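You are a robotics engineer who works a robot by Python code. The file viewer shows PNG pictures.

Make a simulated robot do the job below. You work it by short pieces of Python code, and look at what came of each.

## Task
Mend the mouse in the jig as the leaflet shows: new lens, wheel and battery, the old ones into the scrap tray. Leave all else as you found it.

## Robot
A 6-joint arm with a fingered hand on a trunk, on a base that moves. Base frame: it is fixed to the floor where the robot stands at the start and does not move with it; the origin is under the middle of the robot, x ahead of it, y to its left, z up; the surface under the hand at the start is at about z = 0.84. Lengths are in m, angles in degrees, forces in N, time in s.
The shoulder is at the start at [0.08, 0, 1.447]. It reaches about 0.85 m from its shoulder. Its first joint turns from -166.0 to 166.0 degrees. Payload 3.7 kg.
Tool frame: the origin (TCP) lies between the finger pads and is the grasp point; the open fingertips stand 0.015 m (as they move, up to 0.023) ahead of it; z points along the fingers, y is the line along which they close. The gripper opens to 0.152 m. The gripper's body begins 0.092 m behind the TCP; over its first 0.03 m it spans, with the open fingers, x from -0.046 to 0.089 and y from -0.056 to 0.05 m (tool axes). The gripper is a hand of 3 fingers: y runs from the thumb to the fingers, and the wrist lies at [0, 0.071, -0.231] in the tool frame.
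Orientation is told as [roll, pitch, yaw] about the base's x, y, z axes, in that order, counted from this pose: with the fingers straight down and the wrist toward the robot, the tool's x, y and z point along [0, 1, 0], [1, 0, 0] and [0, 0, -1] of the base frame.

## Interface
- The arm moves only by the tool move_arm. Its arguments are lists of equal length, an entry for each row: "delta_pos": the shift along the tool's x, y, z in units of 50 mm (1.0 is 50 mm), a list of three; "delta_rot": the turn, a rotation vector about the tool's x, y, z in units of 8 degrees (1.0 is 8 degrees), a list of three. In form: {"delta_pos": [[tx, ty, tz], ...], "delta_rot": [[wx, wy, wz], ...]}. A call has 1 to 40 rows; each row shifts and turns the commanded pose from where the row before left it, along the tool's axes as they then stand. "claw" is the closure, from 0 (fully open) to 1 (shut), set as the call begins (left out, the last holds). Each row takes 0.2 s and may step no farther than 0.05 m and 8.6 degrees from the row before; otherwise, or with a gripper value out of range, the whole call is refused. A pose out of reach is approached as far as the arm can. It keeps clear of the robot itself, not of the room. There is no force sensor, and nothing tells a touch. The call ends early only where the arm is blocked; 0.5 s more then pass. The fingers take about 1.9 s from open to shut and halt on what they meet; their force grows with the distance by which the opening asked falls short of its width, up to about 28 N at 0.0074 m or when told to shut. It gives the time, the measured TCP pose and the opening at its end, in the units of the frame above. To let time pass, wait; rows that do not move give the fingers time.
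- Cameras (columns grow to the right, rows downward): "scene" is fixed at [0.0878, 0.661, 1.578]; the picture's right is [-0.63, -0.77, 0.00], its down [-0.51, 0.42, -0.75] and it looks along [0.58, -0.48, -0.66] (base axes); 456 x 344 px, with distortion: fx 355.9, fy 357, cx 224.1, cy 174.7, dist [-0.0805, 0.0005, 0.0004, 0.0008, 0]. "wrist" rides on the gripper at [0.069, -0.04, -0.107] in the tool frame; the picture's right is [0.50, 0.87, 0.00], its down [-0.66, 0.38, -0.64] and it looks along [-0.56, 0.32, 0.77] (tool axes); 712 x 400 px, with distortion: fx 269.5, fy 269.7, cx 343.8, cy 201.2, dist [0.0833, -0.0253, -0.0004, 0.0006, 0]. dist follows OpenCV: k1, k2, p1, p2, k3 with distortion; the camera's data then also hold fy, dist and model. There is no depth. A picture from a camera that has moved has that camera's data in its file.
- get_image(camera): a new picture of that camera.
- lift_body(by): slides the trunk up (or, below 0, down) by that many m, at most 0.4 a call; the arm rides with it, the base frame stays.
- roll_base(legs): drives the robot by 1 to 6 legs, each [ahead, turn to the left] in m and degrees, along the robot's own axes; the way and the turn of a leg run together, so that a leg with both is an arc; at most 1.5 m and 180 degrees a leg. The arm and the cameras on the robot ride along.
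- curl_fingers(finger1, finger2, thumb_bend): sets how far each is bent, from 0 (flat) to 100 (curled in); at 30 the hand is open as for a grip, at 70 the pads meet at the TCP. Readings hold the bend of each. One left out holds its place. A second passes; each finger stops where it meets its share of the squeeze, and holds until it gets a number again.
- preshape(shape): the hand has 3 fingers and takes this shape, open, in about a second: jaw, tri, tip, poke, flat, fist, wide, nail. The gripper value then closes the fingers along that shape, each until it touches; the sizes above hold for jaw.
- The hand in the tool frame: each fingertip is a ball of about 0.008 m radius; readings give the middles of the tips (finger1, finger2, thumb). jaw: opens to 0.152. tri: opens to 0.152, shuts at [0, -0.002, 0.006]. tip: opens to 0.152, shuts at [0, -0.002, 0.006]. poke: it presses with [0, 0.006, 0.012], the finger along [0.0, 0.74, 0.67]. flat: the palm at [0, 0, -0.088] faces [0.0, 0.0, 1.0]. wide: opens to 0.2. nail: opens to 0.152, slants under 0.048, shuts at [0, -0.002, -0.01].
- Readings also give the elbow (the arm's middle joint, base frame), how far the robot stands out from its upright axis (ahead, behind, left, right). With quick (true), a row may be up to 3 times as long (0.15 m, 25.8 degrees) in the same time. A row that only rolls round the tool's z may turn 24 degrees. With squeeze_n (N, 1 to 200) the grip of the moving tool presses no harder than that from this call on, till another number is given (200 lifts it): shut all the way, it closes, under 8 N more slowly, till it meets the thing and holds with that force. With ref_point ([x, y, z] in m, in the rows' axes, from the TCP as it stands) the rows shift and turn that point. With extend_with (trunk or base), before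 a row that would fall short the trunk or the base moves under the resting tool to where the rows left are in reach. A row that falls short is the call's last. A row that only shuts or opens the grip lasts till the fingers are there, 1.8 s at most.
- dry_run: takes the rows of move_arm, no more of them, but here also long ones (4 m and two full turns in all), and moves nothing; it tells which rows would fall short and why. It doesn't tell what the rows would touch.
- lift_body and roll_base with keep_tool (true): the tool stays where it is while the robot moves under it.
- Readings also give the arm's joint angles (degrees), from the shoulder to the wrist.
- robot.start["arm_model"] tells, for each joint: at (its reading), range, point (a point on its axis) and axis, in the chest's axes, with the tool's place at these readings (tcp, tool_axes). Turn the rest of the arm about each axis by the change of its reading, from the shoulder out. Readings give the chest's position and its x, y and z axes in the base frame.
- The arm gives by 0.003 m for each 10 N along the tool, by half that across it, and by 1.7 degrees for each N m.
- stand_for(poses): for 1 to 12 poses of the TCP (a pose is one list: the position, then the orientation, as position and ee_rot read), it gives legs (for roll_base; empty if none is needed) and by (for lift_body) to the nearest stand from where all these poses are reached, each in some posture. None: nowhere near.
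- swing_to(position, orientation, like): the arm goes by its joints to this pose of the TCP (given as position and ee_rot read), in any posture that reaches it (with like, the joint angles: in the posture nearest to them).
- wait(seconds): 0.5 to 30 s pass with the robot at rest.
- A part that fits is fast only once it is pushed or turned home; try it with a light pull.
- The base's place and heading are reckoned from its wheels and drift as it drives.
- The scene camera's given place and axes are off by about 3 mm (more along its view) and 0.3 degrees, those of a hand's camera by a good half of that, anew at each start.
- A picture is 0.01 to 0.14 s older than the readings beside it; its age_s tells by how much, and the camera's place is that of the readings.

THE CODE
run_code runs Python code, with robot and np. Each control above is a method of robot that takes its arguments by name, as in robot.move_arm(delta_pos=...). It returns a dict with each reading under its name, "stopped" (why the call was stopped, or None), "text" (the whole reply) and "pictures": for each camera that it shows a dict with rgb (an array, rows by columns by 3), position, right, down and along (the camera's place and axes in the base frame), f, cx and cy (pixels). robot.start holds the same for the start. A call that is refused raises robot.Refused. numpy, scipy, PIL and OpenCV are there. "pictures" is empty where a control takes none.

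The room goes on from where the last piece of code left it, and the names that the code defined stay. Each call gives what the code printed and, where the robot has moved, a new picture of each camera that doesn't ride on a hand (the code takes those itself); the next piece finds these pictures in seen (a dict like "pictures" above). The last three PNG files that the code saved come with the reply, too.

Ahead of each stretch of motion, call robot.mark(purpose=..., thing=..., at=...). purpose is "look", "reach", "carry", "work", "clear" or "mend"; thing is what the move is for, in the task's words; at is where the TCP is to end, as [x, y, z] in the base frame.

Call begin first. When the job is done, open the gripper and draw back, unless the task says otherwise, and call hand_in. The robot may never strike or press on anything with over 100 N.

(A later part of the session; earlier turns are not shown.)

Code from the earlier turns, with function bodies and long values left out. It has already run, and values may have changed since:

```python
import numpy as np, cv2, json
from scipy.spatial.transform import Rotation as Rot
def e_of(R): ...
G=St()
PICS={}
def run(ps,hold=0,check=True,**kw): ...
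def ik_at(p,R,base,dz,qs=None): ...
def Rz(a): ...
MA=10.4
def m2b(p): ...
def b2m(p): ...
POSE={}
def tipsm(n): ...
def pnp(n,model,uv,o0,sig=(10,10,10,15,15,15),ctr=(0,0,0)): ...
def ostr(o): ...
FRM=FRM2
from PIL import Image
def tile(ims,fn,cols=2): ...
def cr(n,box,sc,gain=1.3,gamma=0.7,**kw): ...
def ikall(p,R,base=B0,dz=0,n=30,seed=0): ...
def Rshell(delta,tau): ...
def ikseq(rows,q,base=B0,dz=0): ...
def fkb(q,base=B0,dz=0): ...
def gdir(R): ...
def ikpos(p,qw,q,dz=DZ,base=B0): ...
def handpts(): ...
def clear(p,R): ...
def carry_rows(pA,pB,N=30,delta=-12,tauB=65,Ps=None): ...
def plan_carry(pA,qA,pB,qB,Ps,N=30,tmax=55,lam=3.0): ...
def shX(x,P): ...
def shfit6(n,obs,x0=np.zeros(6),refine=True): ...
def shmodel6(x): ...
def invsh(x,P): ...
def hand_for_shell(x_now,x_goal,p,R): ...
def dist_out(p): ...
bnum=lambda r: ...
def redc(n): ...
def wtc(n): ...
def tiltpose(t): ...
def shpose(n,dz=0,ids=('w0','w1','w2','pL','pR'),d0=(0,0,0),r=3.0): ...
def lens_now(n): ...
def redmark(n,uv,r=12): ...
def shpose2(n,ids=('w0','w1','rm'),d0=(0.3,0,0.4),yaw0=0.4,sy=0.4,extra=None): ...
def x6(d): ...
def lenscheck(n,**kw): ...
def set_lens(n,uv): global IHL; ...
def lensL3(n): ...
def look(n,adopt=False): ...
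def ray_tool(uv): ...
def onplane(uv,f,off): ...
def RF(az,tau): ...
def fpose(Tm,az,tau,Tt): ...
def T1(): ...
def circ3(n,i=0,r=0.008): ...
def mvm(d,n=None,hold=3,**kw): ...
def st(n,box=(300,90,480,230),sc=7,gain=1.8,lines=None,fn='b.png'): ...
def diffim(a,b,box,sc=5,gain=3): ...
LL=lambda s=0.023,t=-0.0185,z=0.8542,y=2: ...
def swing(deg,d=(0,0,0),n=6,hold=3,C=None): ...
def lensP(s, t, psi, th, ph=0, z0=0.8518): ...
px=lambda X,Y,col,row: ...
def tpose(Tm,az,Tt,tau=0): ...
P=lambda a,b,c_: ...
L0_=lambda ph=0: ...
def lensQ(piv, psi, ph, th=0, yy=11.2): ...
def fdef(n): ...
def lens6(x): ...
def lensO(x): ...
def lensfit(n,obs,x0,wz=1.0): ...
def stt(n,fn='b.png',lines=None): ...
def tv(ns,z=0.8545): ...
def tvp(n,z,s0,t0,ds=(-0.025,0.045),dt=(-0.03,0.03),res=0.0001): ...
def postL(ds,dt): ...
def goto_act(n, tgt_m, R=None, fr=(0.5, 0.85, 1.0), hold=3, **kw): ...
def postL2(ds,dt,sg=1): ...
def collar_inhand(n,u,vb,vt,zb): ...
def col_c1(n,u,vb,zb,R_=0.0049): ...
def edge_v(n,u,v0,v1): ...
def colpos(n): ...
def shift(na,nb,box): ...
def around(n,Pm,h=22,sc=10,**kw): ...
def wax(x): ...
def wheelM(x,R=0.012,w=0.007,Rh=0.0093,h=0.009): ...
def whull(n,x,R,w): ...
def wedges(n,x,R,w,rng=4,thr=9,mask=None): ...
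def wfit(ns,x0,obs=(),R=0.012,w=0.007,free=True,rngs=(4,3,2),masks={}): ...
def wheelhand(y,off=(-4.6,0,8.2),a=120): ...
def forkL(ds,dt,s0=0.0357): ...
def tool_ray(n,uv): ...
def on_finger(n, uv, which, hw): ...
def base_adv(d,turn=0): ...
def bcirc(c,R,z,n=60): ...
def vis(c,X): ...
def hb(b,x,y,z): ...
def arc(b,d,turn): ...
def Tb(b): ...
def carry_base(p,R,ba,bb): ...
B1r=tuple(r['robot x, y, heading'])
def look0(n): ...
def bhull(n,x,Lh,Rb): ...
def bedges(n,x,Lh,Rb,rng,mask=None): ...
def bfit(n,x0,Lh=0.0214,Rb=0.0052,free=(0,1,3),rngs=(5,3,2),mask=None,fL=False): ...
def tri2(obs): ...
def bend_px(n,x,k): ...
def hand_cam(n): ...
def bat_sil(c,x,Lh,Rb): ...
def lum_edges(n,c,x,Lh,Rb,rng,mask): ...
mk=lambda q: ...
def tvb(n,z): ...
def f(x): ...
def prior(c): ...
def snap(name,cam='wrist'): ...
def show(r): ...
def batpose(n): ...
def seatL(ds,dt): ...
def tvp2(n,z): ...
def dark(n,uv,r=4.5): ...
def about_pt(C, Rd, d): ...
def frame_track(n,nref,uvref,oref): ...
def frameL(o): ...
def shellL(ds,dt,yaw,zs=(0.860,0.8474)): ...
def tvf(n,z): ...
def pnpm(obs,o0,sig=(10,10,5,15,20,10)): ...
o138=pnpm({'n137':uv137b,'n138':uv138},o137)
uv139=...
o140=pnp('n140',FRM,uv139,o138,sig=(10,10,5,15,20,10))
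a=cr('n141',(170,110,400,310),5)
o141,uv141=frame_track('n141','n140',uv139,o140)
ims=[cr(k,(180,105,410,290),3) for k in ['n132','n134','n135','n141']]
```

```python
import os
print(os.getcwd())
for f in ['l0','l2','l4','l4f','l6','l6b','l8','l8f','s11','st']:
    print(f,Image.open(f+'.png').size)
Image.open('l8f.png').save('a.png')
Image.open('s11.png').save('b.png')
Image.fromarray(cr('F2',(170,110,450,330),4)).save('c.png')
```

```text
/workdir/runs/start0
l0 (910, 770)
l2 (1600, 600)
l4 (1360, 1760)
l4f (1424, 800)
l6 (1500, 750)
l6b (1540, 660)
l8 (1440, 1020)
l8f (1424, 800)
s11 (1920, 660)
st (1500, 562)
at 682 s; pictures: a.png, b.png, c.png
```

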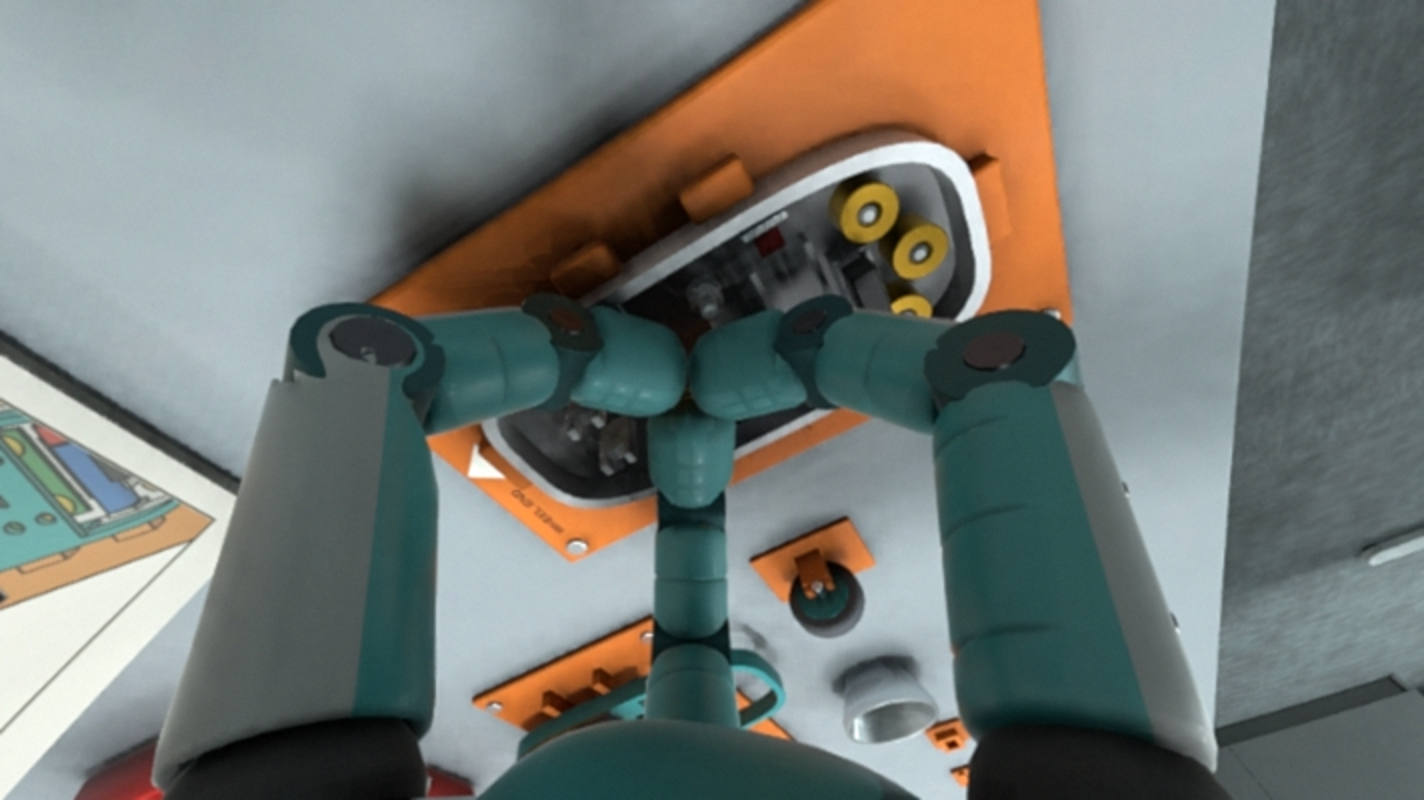

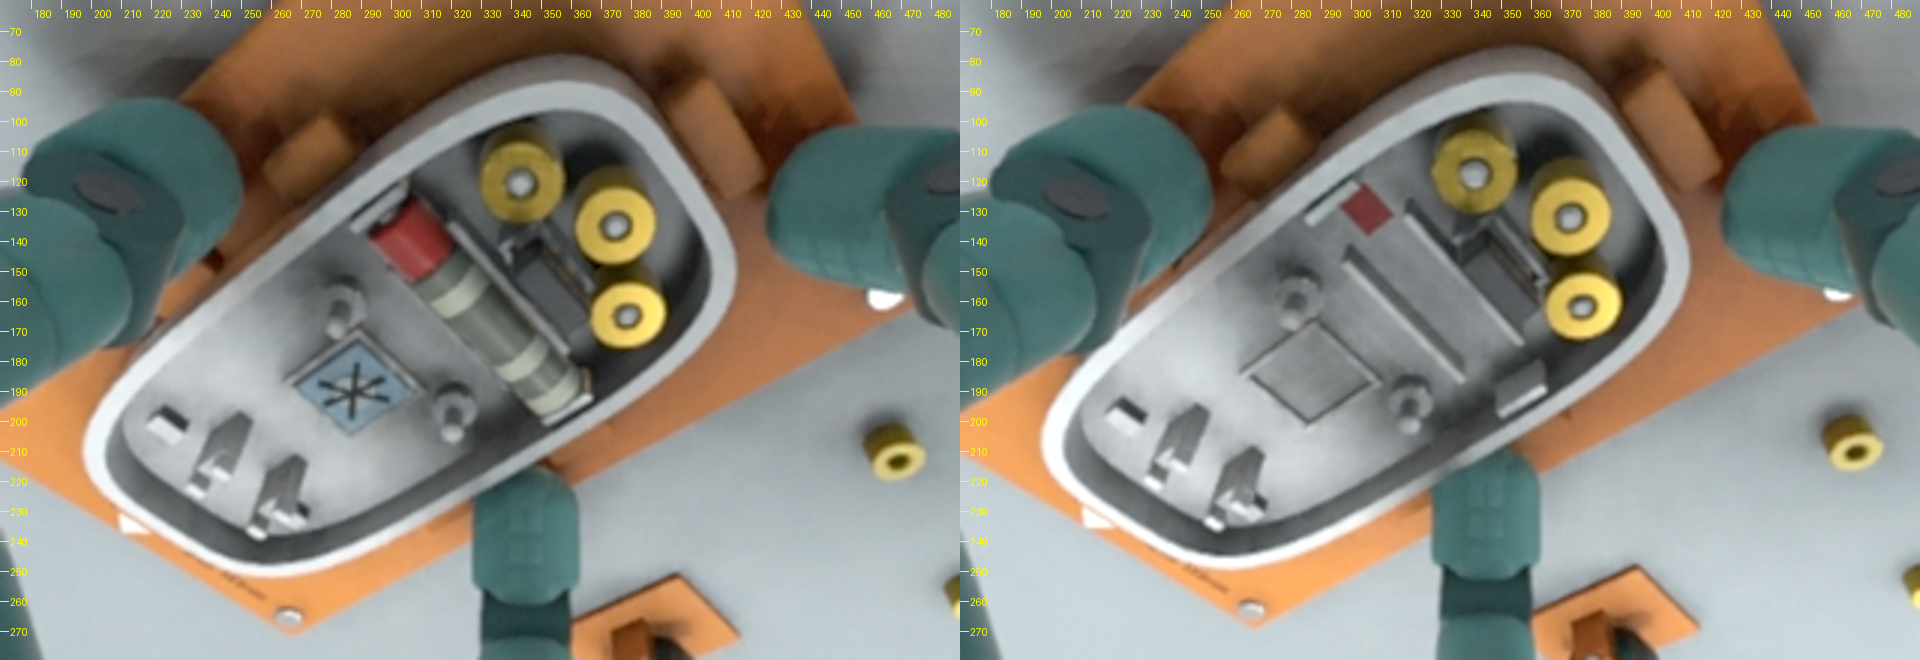

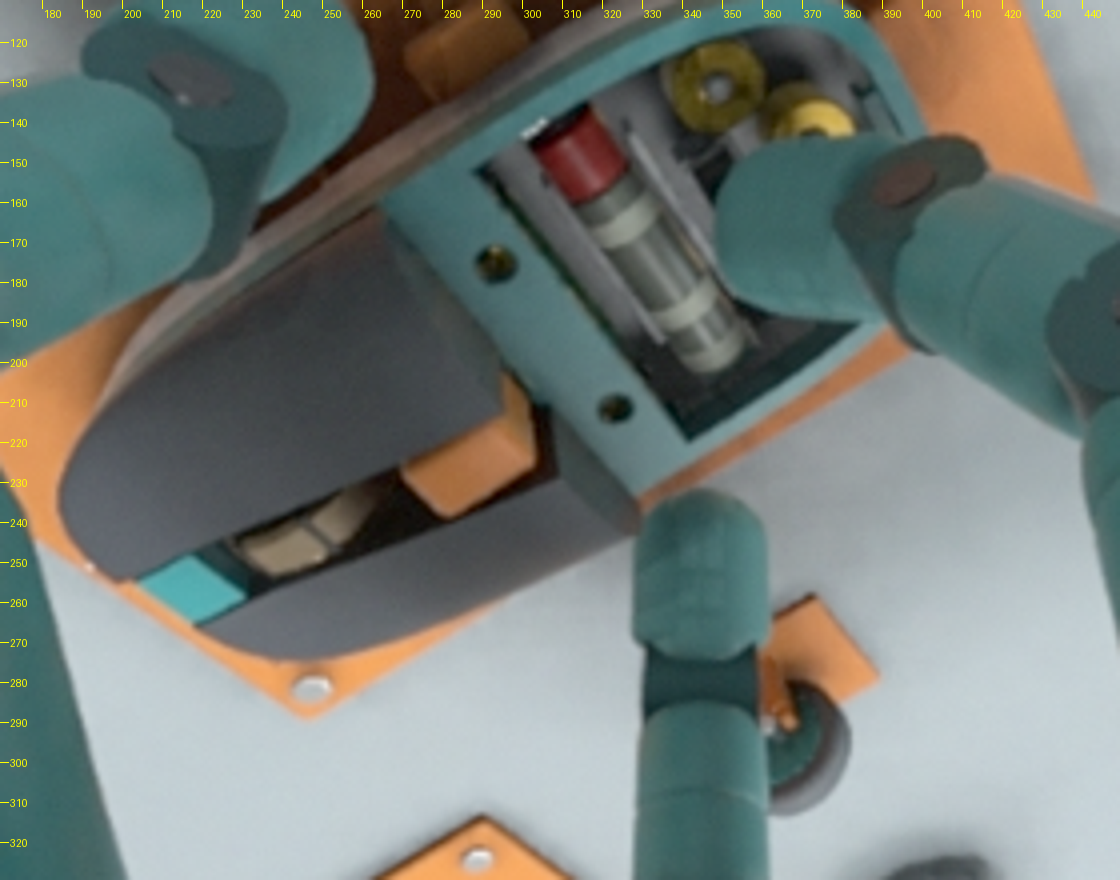

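```python
tile([PICS[k]['rgb'] for k in ['L1','L2','L3','M1']],'a.png')
Image.open('l4.png').save('b.png')
```

```text
at 682 s; pictures: a.png, b.png
```

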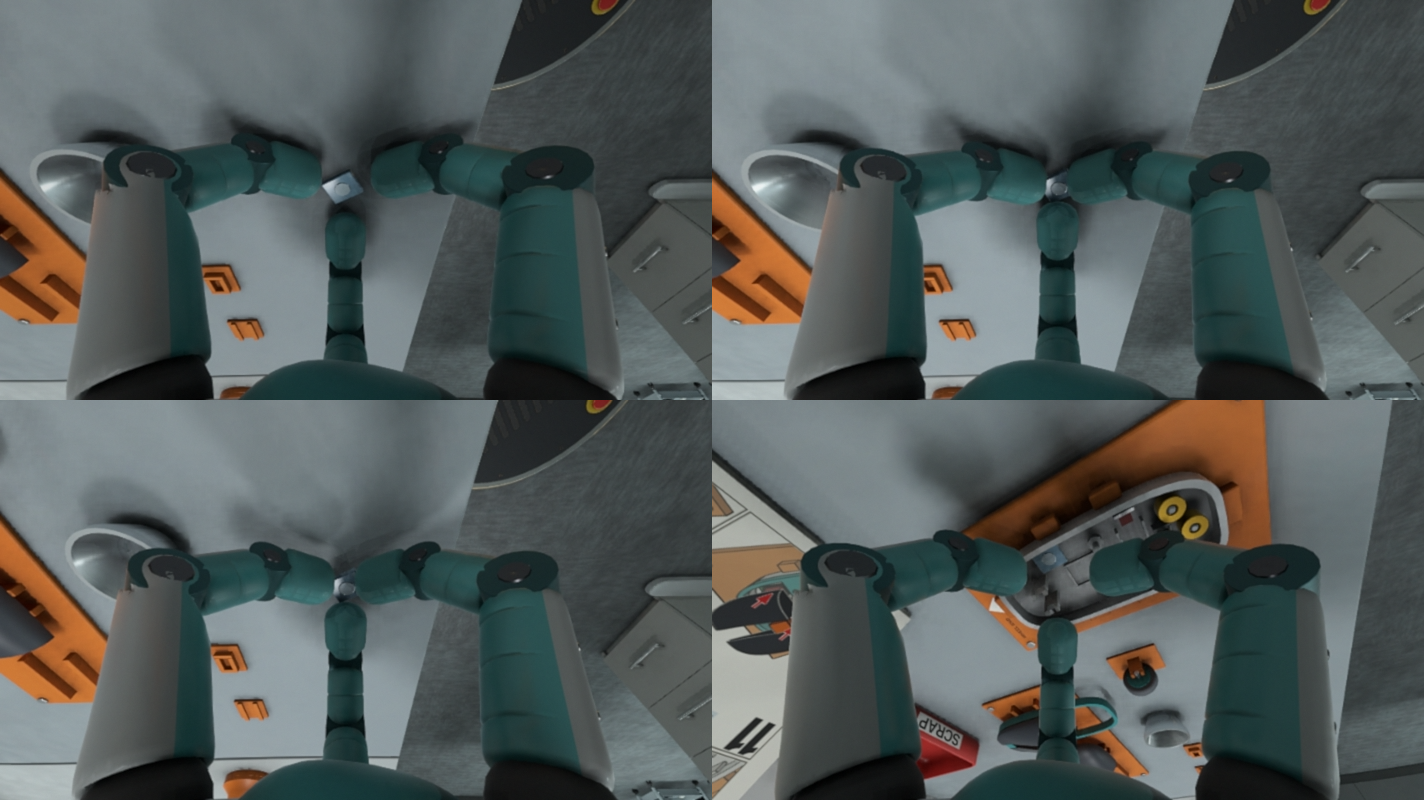

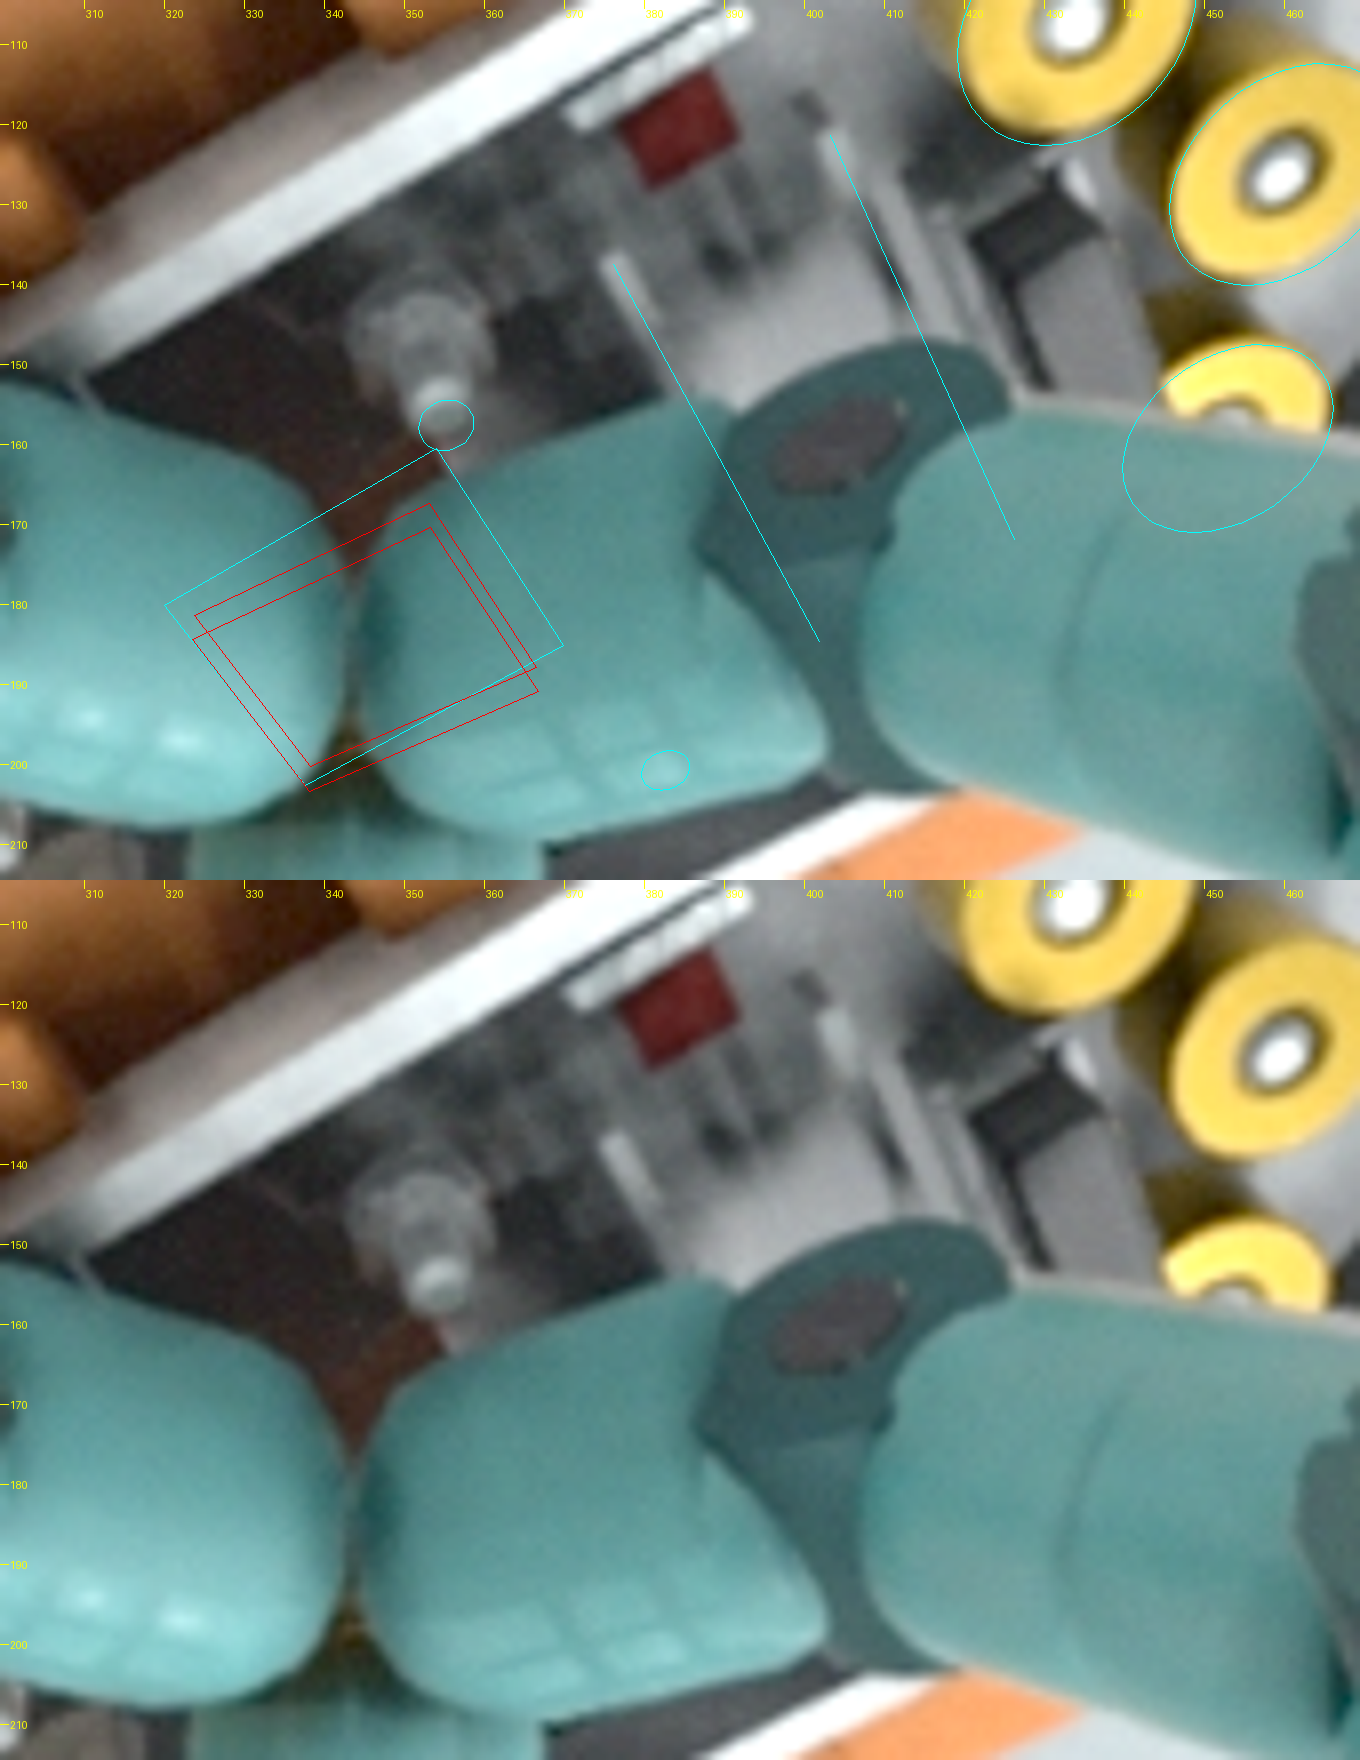

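```python
ks=list(PICS.keys());print(ks[140:])
sc=[]
for k in ks:
    im=PICS[k]['rgb'].astype(int)
    if im.shape[1]!=712: continue
    w=((im[...,0]>150)&(im[...,0]-im[...,2]>3)&(im[...,0]-im[...,2]<30)&(abs(im[...,0]-im[...,1])<8)).mean()
    sc.append((round(w,3),k))
sc.sort(reverse=True);print(sc[:12])
tile([PICS[k]['rgb'] for _,k in sc[:8]],'a.png')
```

```text
['B2', 'B3', 'B4', 'B5', 'B6', 'B7', 'B8', 'B9', 'B10', 'B11', 'B12', 'B13', 'B14', 'B15', 'B16', 'B17', 'B18', 'B19', 'B20', 'B21', 'B22', 'B23', 'B24', 'B25', 'B26', 'B27', 'B28', 'B29', 'B30', 'B31', 'B32', 'B33', 'B34', 'B35', 'B36', 'B37', 'B38', 'B39', 'B40', 'B41', 'B42', 'B43', 'B44', 'B45', 'B46', 'B47', 'B48', 'B49', 'B50', 'B51', 'B52', 'B53', 'B54', 'B55', 'B56', 'B57', 'B58', 'B59', 'S0', 'S1', 'S2', 'S3', 'S4', 'S5', 'S8', 'S9', 'S10', 'D995', 'D1020', 'S11', 'S12', 'S13', 'S14', 'L0', 'L4', 'L5', 'L6', 'L7', 'L8', 'L9', 'M0', 'n0', 'n1', 'n2', 'n3', 'n4', 'n5', 'n6', 'n7', 'n8', 'n9', 'n10', 'n11', 'n12', 'n13', 'n14', 'n15', 'n16', 'n17', 'n18', 'n19', 'n20', 'n21', 'n22', 'n23', 'n24', 'n25', 'n26', 'n27', 'n28', 'n29', 'n30', 'n31', 'n32', 'n33', 'n34', 'n35', 'n36', 'n37', 'n38', 'n39', 'n40', 'n41', 'n42', 'n43', 'n44', 'n45', 'n46', 'n47', 'n48', 'n49', 'n50', 'n51', 'n52', 'n53', 'n54', 'n55', 'n56', 'n57', 'n58', 'n59', 'n60', 'n61', 'n62', 'n63', 'n64', 'n65', 'n66', 'n67', 'n68', 'n69', 'n70', 'n71', 'n72', 'n73', 'n74', 'n75', 'n76', 'n77', 'n78', 'n79', 'n80', 'n81', 'n82', 'n83', 'n84', 'n85', 'n86', 'n87', 'n88', 'n89', 'n90', 'n91', 'n92', 'n93', 'n94', 'n95', 'n96', 'n97', 'n98', 'n99', 'n100', 'n101', 'n102', 'n103', 'n104', 'n105', 'n106', 'n107', 'n108', 'n109', 'n110', 'n111', 'sc_bat', 'n112', 'n113', 'n114', 'n115', 'n116', 'n117', 'n118', 'n119', 'n120', 'n121', 'n122',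 'n123', 'n124', 'n125', 'n126', 'n127', 'n128', 'n129', 'n130', 'n131', 'n132', 'n133', 'n134', 'n135', 'n136', 'n137', 'n138', 'n139', 'n140', 'n141']
[(np.float64(0.039), 'K7'), (np.float64(0.037), 'n108'), (np.float64(0.037), 'n107'), (np.float64(0.037), 'H5'), (np.float64(0.035), 'W4'), (np.float64(0.035), 'I0'), (np.float64(0.034), 'n110'), (np.float64(0.034), 'H8'), (np.float64(0.034), 'H7'), (np.float64(0.033), 'n15'), (np.float64(0.033), 'W2'), (np.float64(0.033), 'K16')]
at 682 s; pictures: a.png
```

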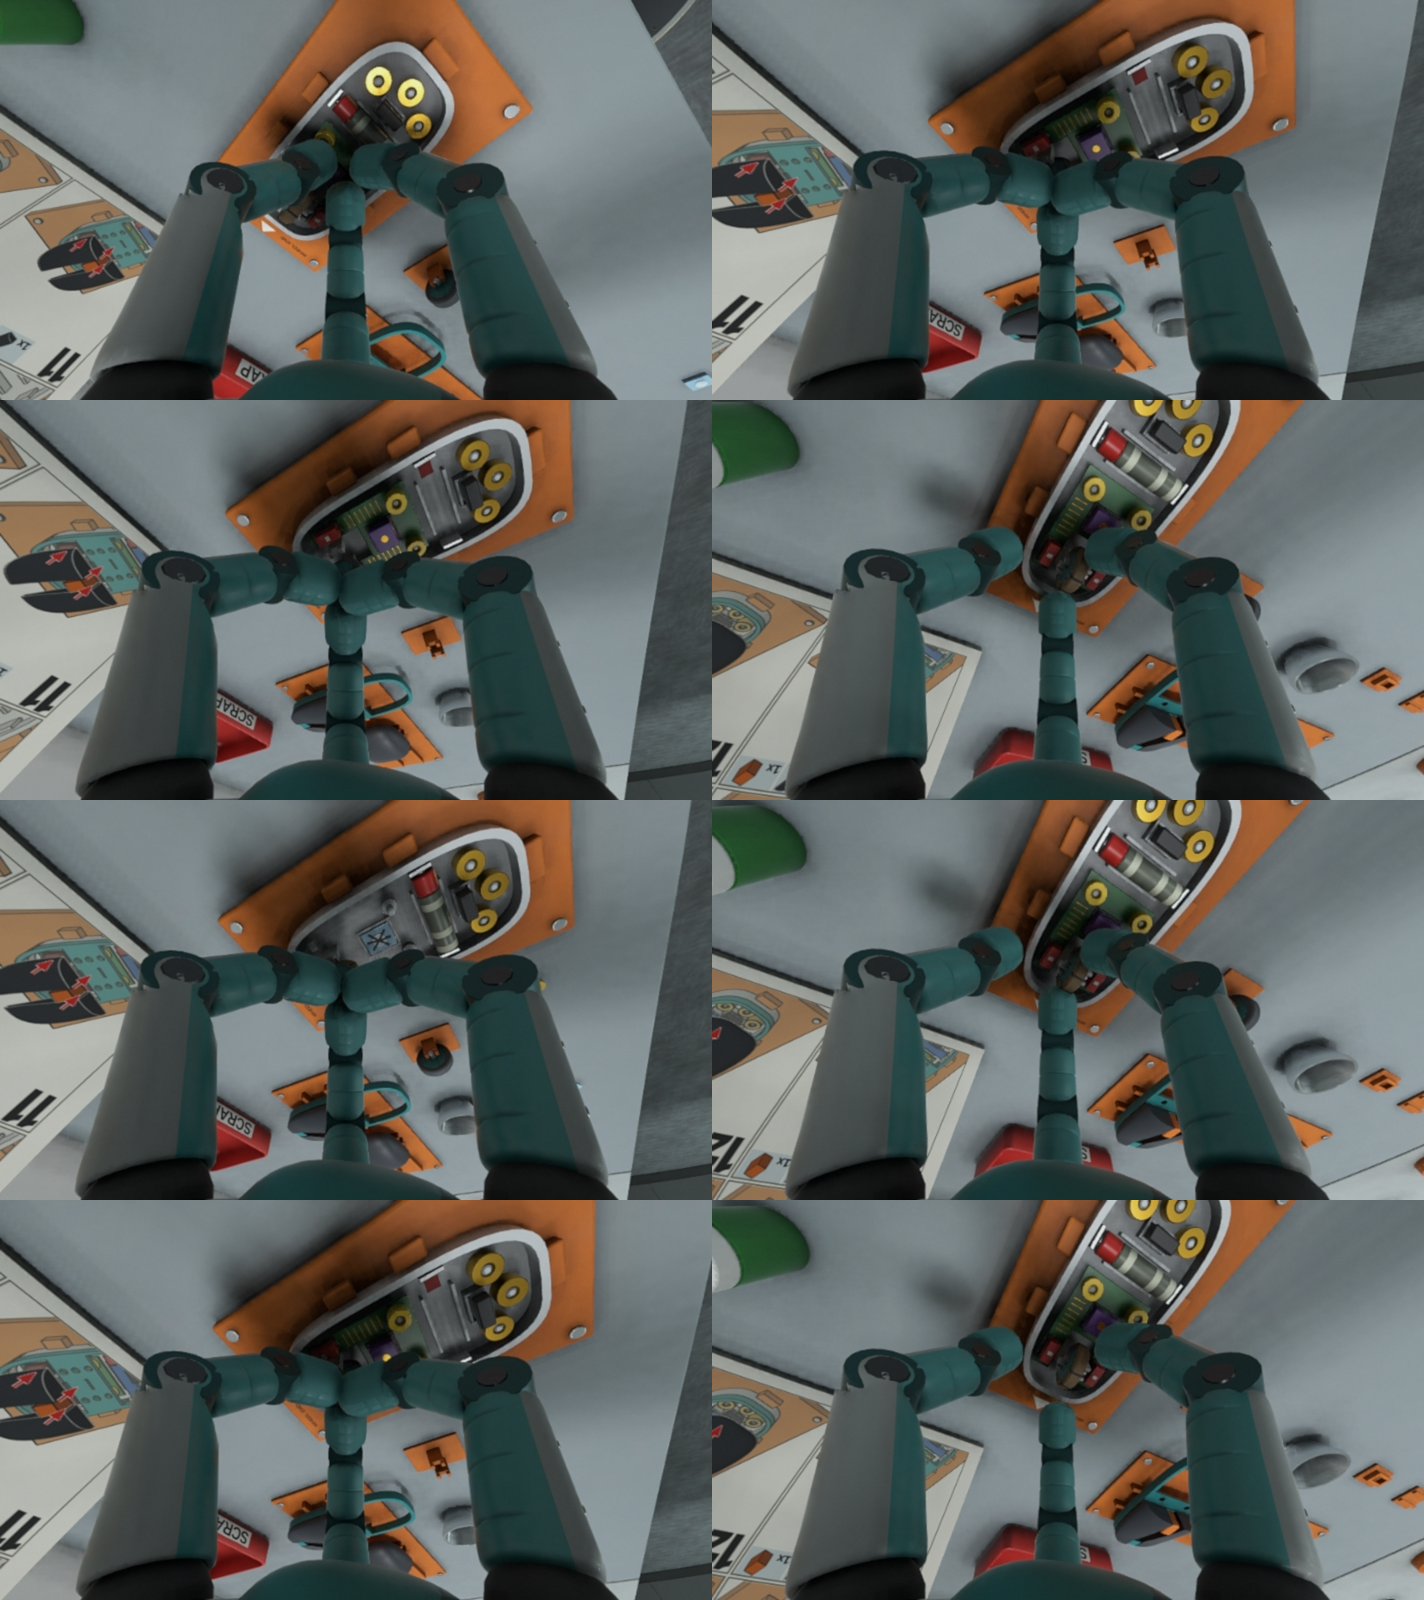

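```python
a=cr('n107',(0,90,170,240),7,gain=1.2,gamma=0.8)
Image.fromarray(a).save('a.png')
# pictures of the frame on its rest
tile([around(k,[0.11,0.15,0.865],60,6) for k in ['n129','n130','G3','G4'] if k in POSE],'b.png')
```

```text
at 682 s; pictures: a.png, b.png
```

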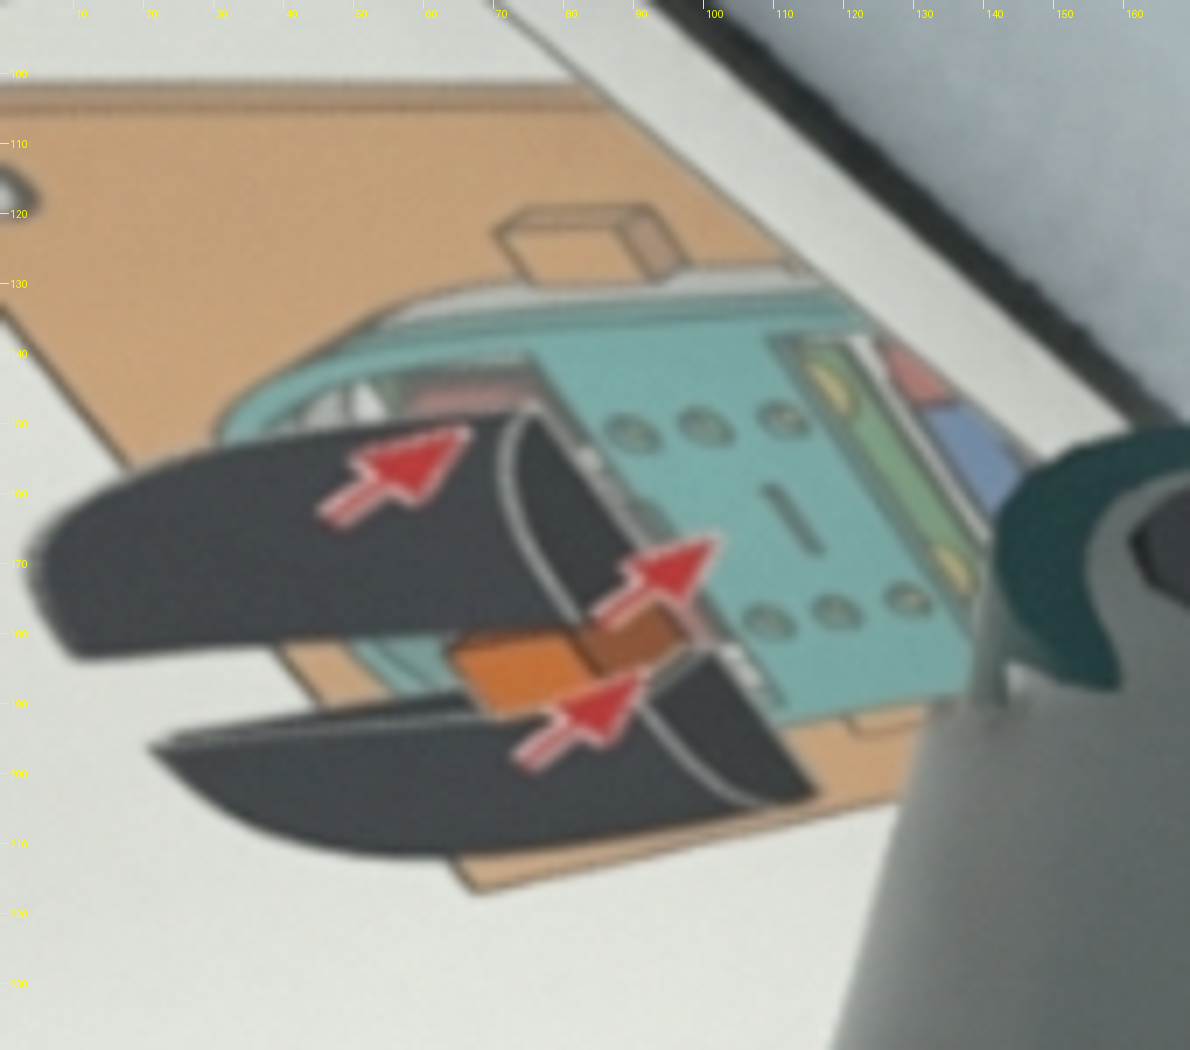

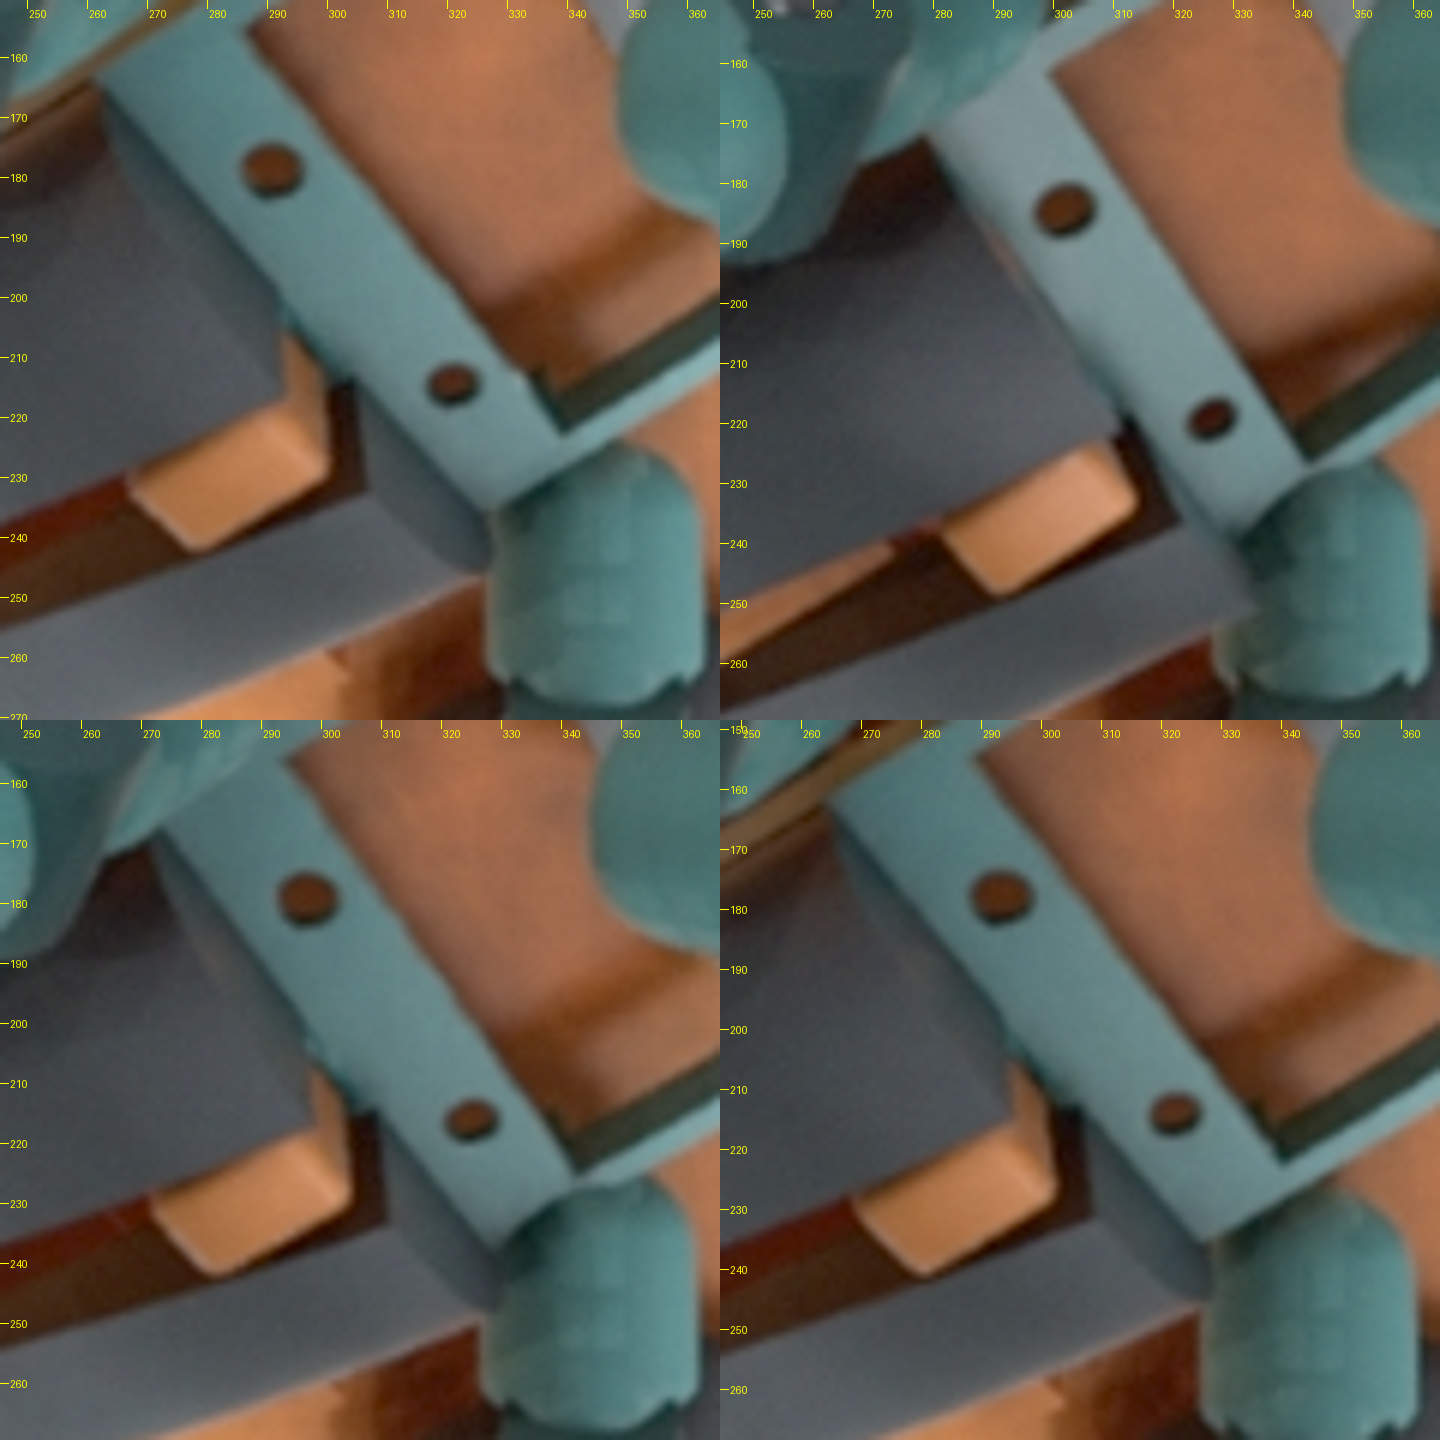

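```python
def frame_to(o,tgt):
    Rd=tgt[1]@o[1].T
    return about_pt(o[0],Rd,tgt[0]-o[0])
def fpose(s,t,z,roll=0.6,pitch=-0.2,yaw=0.1):
    return m2b(np.array([s,t,z])*1e-3),Rz(MA)@Rot.from_euler('xyz',[roll,pitch,yaw],degrees=True).as_matrix()
d=shpose2('n141',ids=('w0','w1'),d0=(-0.4,-0.4,-0.4),yaw0=-0.4,sy=0.3)
tg=fpose(-0.6,-0.6,871.8)
p1,R1=frame_to(o141,tg)
print((b2m(p1)*1e3).round(1),e_of(R1)-[0,0,MA])
print(ik_at(p1,R1,B1r,0))
```

```text
n141 shell [-0.67 -1.26 -0.42] res [[-0.5, -0.1], [0.6, 0.2]]
[-22.9  -2.8 884.5] [  8.5426  -9.9803 119.746 ]
(array([  67.8858,   -1.908 ,    0.    ,  103.0116,  -15.9844,  -74.5008, -164.8293]), np.float64(4.297194175184095e-13))
at 682 s; pictures: none, as the robot has not moved
```

```python
tg=fpose(-0.7,-1.0,871.8)
p1,R1=frame_to(o141,tg)
robot.mark(purpose='mend',thing='frame',at=[float(x) for x in p1])
def path_frame(o,tg,fr,zfr=None):
    rv=Rot.from_matrix(tg[1]@o[1].T).as_rotvec();d=tg[0]-o[0];out=[]
    for i,k in enumerate(fr):
        dd=d*k
        if zfr is not None: dd[2]=d[2]*zfr[i]
        out.append(about_pt(o[0],Rot.from_rotvec(rv*k).as_matrix(),dd))
    return out
r=run(path_frame(o141,tg,(0.05,0.2,0.45,0.7,0.9,1.0),(0.5,1.0,1.1,1.1,1.0,1.0)),hold=3)
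look('n142')
Image.fromarray(cr('n142',(170,100,410,300),5)).save('a.png')
o142,uv142=frame_track('n142','n141',uv141,o141)
print(tipsm('n142')*1e3)
d=shpose2('n142',ids=('w0','w1'),d0=(-0.4,-0.6,-0.4),yaw0=-0.4,sy=0.3)
```

```text
t 684.1 m [-24.2  -3.2 883.2] rot [  8.2 -10.  119.5] w 0.0272 q [68.4, -2.3, 0.0, 103.3, -15.8, -74.3, -164.5] chest 1.4463 stopped None
  err mm (s,t,z) [-1.2 -0.  -1.3] deg [ 0.18 -0.28 -0.27] tips r [ 2.4 38.1 40.5] z [2.2 8.7 8.1] bend [73.0, 54.0, 55.0]
n142 {'jRL': array([ 1.1, -1. ]), 'jRR': array([ 1.5, -2.6]), 'r1': array([ 0. , -0.3])}
 located n142 corr [ 0.7  0.8 -0.4  0.1 -0.1  0.9] cost 3.9 mouse frame [-0.0239 -0.0016  0.8831] rot [  8.2   -9.99 119.6 ] off G [-1.1  1.4 -1.4]
shifts {'h': [-6.0, -6.0, 0.93], 'd': [-2.12, -1.12, 0.97], 'n': [1.5, -3.75, 0.99]} [-1.2  -0.82]
pnp n142 res px 1.32 sd [0.23 0.34 0.54 0.52 0.37 0.2 ] pose [-0.0013 -0.0011  0.8703] [1.2  2.42 0.89]
[[-26.6429  -1.2972 881.4193]
 [ -7.283   32.4773 873.3339]
 [ -5.8452 -35.6041 868.1325]]
n142 shell [-0.17 -1.35 -0.24] res [[0.2, -0.3], [-0.2, 0.3]]
at 684 s; pictures: scene, a.png
```

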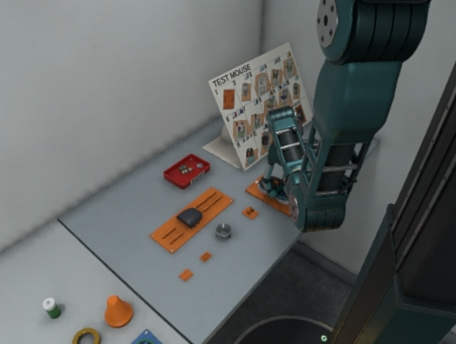

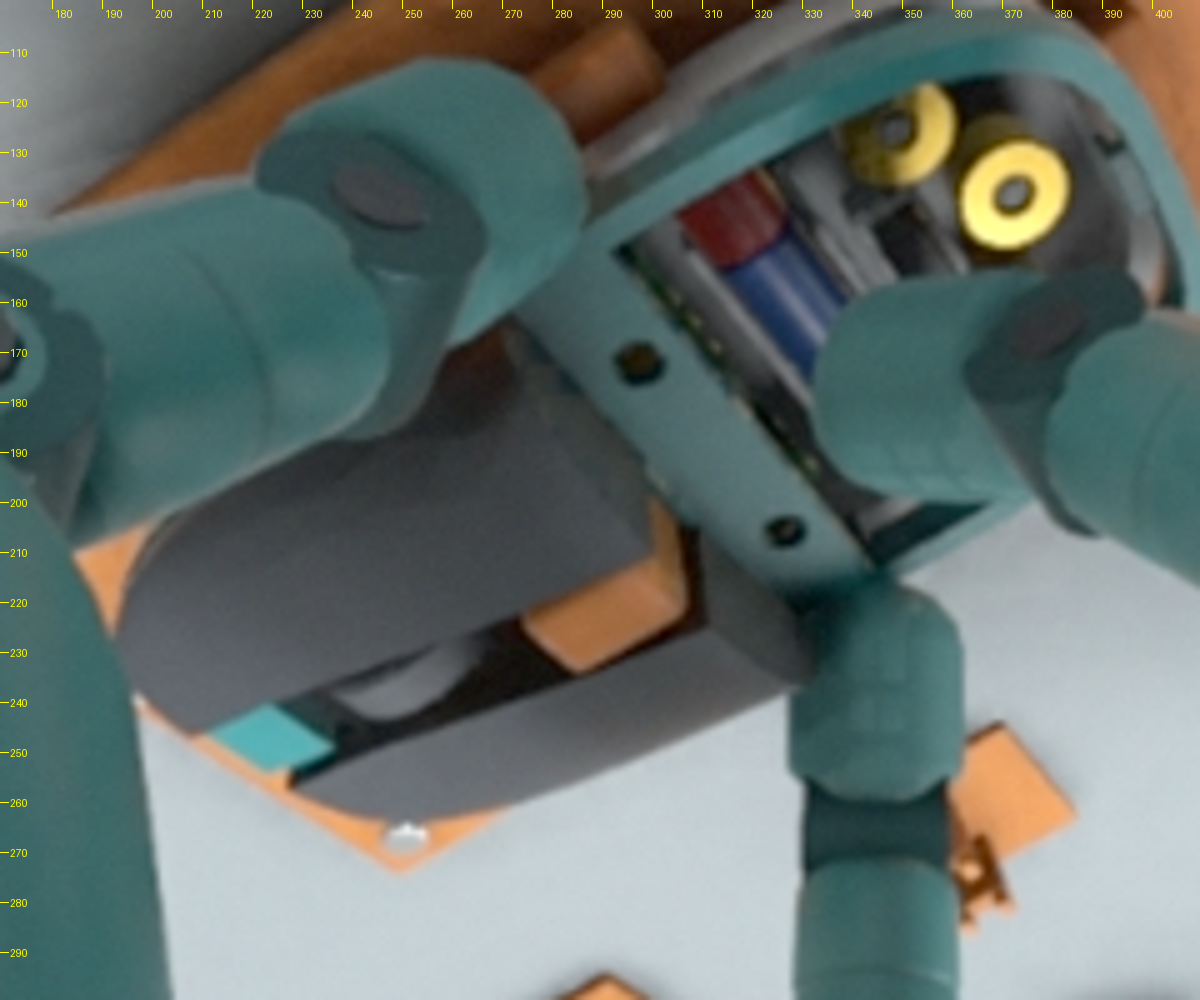

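```python
tg=fpose(-0.1,-1.3,870.3,roll=0.6,pitch=1.0,yaw=0.25)
p1,R1=frame_to(o142,tg)
robot.mark(purpose='mend',thing='frame',at=[float(x) for x in p1])
r=run(path_frame(o142,tg,(0.4,0.8,1.0)),hold=3)
look('n143')
Image.fromarray(cr('n143',(170,100,410,300),5)).save('a.png')
o143,uv143=frame_track('n143','n142',uv142,o142)
print(tipsm('n143')*1e3)
d=shpose2('n143',ids=('w0','w1'),d0=(-0.4,-0.6,-0.4),yaw0=-0.4,sy=0.3)
```

```text
t 685.4 m [-22.5  -2.7 882.6] rot [  7.3  -8.7 119.4] w 0.0272 q [68.6, -3.2, 0.0, 104.2, -15.5, -72.9, -163.9] chest 1.4463 stopped None
  err mm (s,t,z) [-0.3  0.3 -1.3] deg [ 0.07 -0.27  0.12] tips r [ 2.4 38.1 40.5] z [2.2 8.7 8.1] bend [73.0, 54.0, 55.0]
n143 {'jRL': array([-1. , -1.5]), 'jRR': array([-1.7, -3.2])}
 located n143 corr [-0.4  1.3  0.2  0.1  0.2 -0.2] cost 4.4 mouse frame [-0.0226 -0.0012  0.8827] rot [  7.22  -8.75 119.44] off G [-0.7  1.7 -1.2]
shifts {'h': [0.12, 0.12, 0.97], 'd': [0.0, 0.0, 1.0], 'n': [0.0, -0.12, 0.99]} [ 0.01 -0.06]
pnp n143 res px 1.32 sd [0.26 0.34 0.54 0.52 0.37 0.2 ] pose [ 0.0002 -0.0011  0.8706] [0.5  1.08 0.57]
[[-25.3013  -0.9788 881.0146]
 [ -5.5482  32.6006 873.0683]
 [ -4.3713 -35.5395 868.6237]]
n143 shell [-0.04 -0.83 -0.2 ] res [[0.1, -0.6], [-0.2, 1.1]]
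at 685 s; pictures: scene, a.png
```

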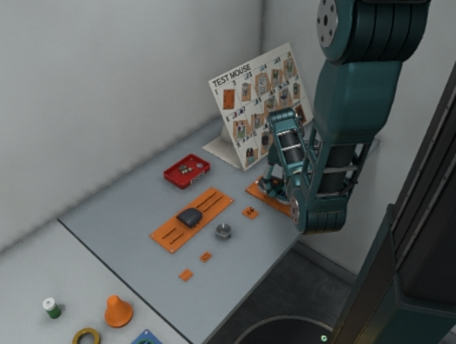

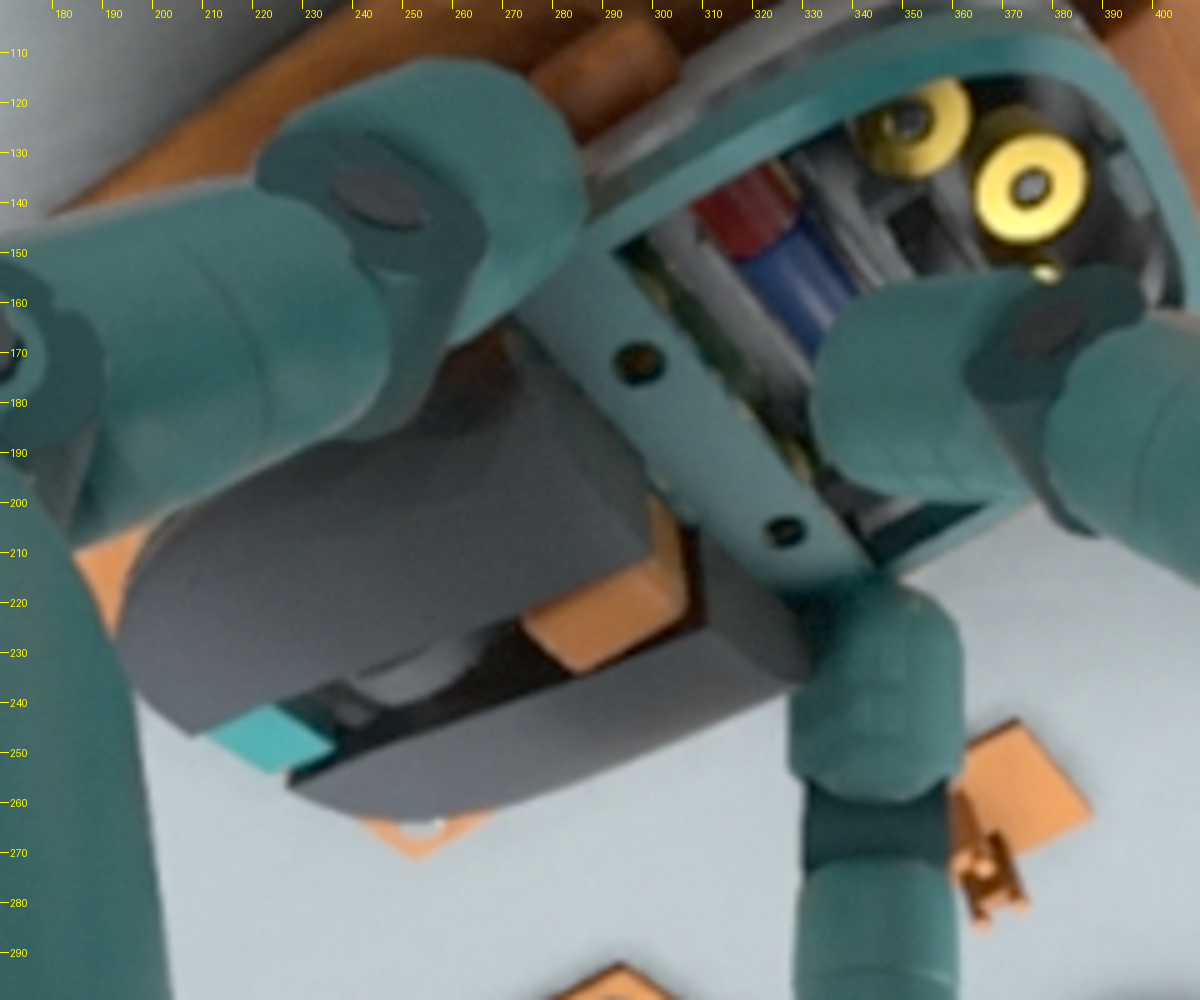

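```python
tg=fpose(0.0,-0.95,866.6,roll=0.6,pitch=0.3,yaw=0.35)
p1,R1=frame_to(o143,tg)
robot.mark(purpose='carry',thing='frame',at=[float(x) for x in p1])
r=run(path_frame(o143,tg,(0.3,0.55,0.8,1.0)),hold=3)
look('n144')
Image.fromarray(cr('n144',(170,100,410,300),5)).save('a.png')
o144,uv144=frame_track('n144','n143',uv143,o143)
print(tipsm('n144')*1e3)
d=shpose2('n144',ids=('w0','w1'),d0=(-0.4,-0.6,-0.4),yaw0=-0.4,sy=0.3)
```

```text
t 687.3 m [-21.5  -1.9 878.9] rot [  6.4  -8.2 119.1] w 0.0276 q [69.0, -3.5, 0.0, 103.8, -15.0, -71.7, -163.4] chest 1.4469 stopped None
  err mm (s,t,z) [ 1.   0.9 -0.7] deg [-0.04 -0.52 -0.1 ] tips r [ 2.4 35.6 40.9] z [2.2 5.9 6.2] bend [73.0, 55.0, 52.0]
n144 {'jRL': array([-0.3, -1.1]), 'jRR': array([-0.4, -1.9]), 'r1': array([-0.4, -0.7])}
 located n144 corr [ 0.   0.6  0.3  0.4 -0.   0.2] cost 1.5 mouse frame [-0.022  -0.0011  0.8797] rot [  6.35  -8.24 119.17] off G [0.2 1.8 0.1]
shifts {'h': [1.25, 1.62, 0.95], 'd': [2.12, 1.25, 0.94], 'n': [1.38, 1.25, 0.97]} [1.03 1.  ]
pnp n144 res px 1.08 sd [0.29 0.37 0.57 0.6  0.37 0.2 ] pose [ 0.0007 -0.0005  0.8685] [ 0.03 -0.12  0.38]
[[-24.724   -0.8319 877.9904]
 [ -5.6338  30.3995 873.2453]
 [ -3.1389 -35.9212 867.7677]]
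n144 shell [ 0.19 -0.94 -0.53] res [[-0.3, 0.1], [0.4, -0.1]]
at 687 s; pictures: scene, a.png
```

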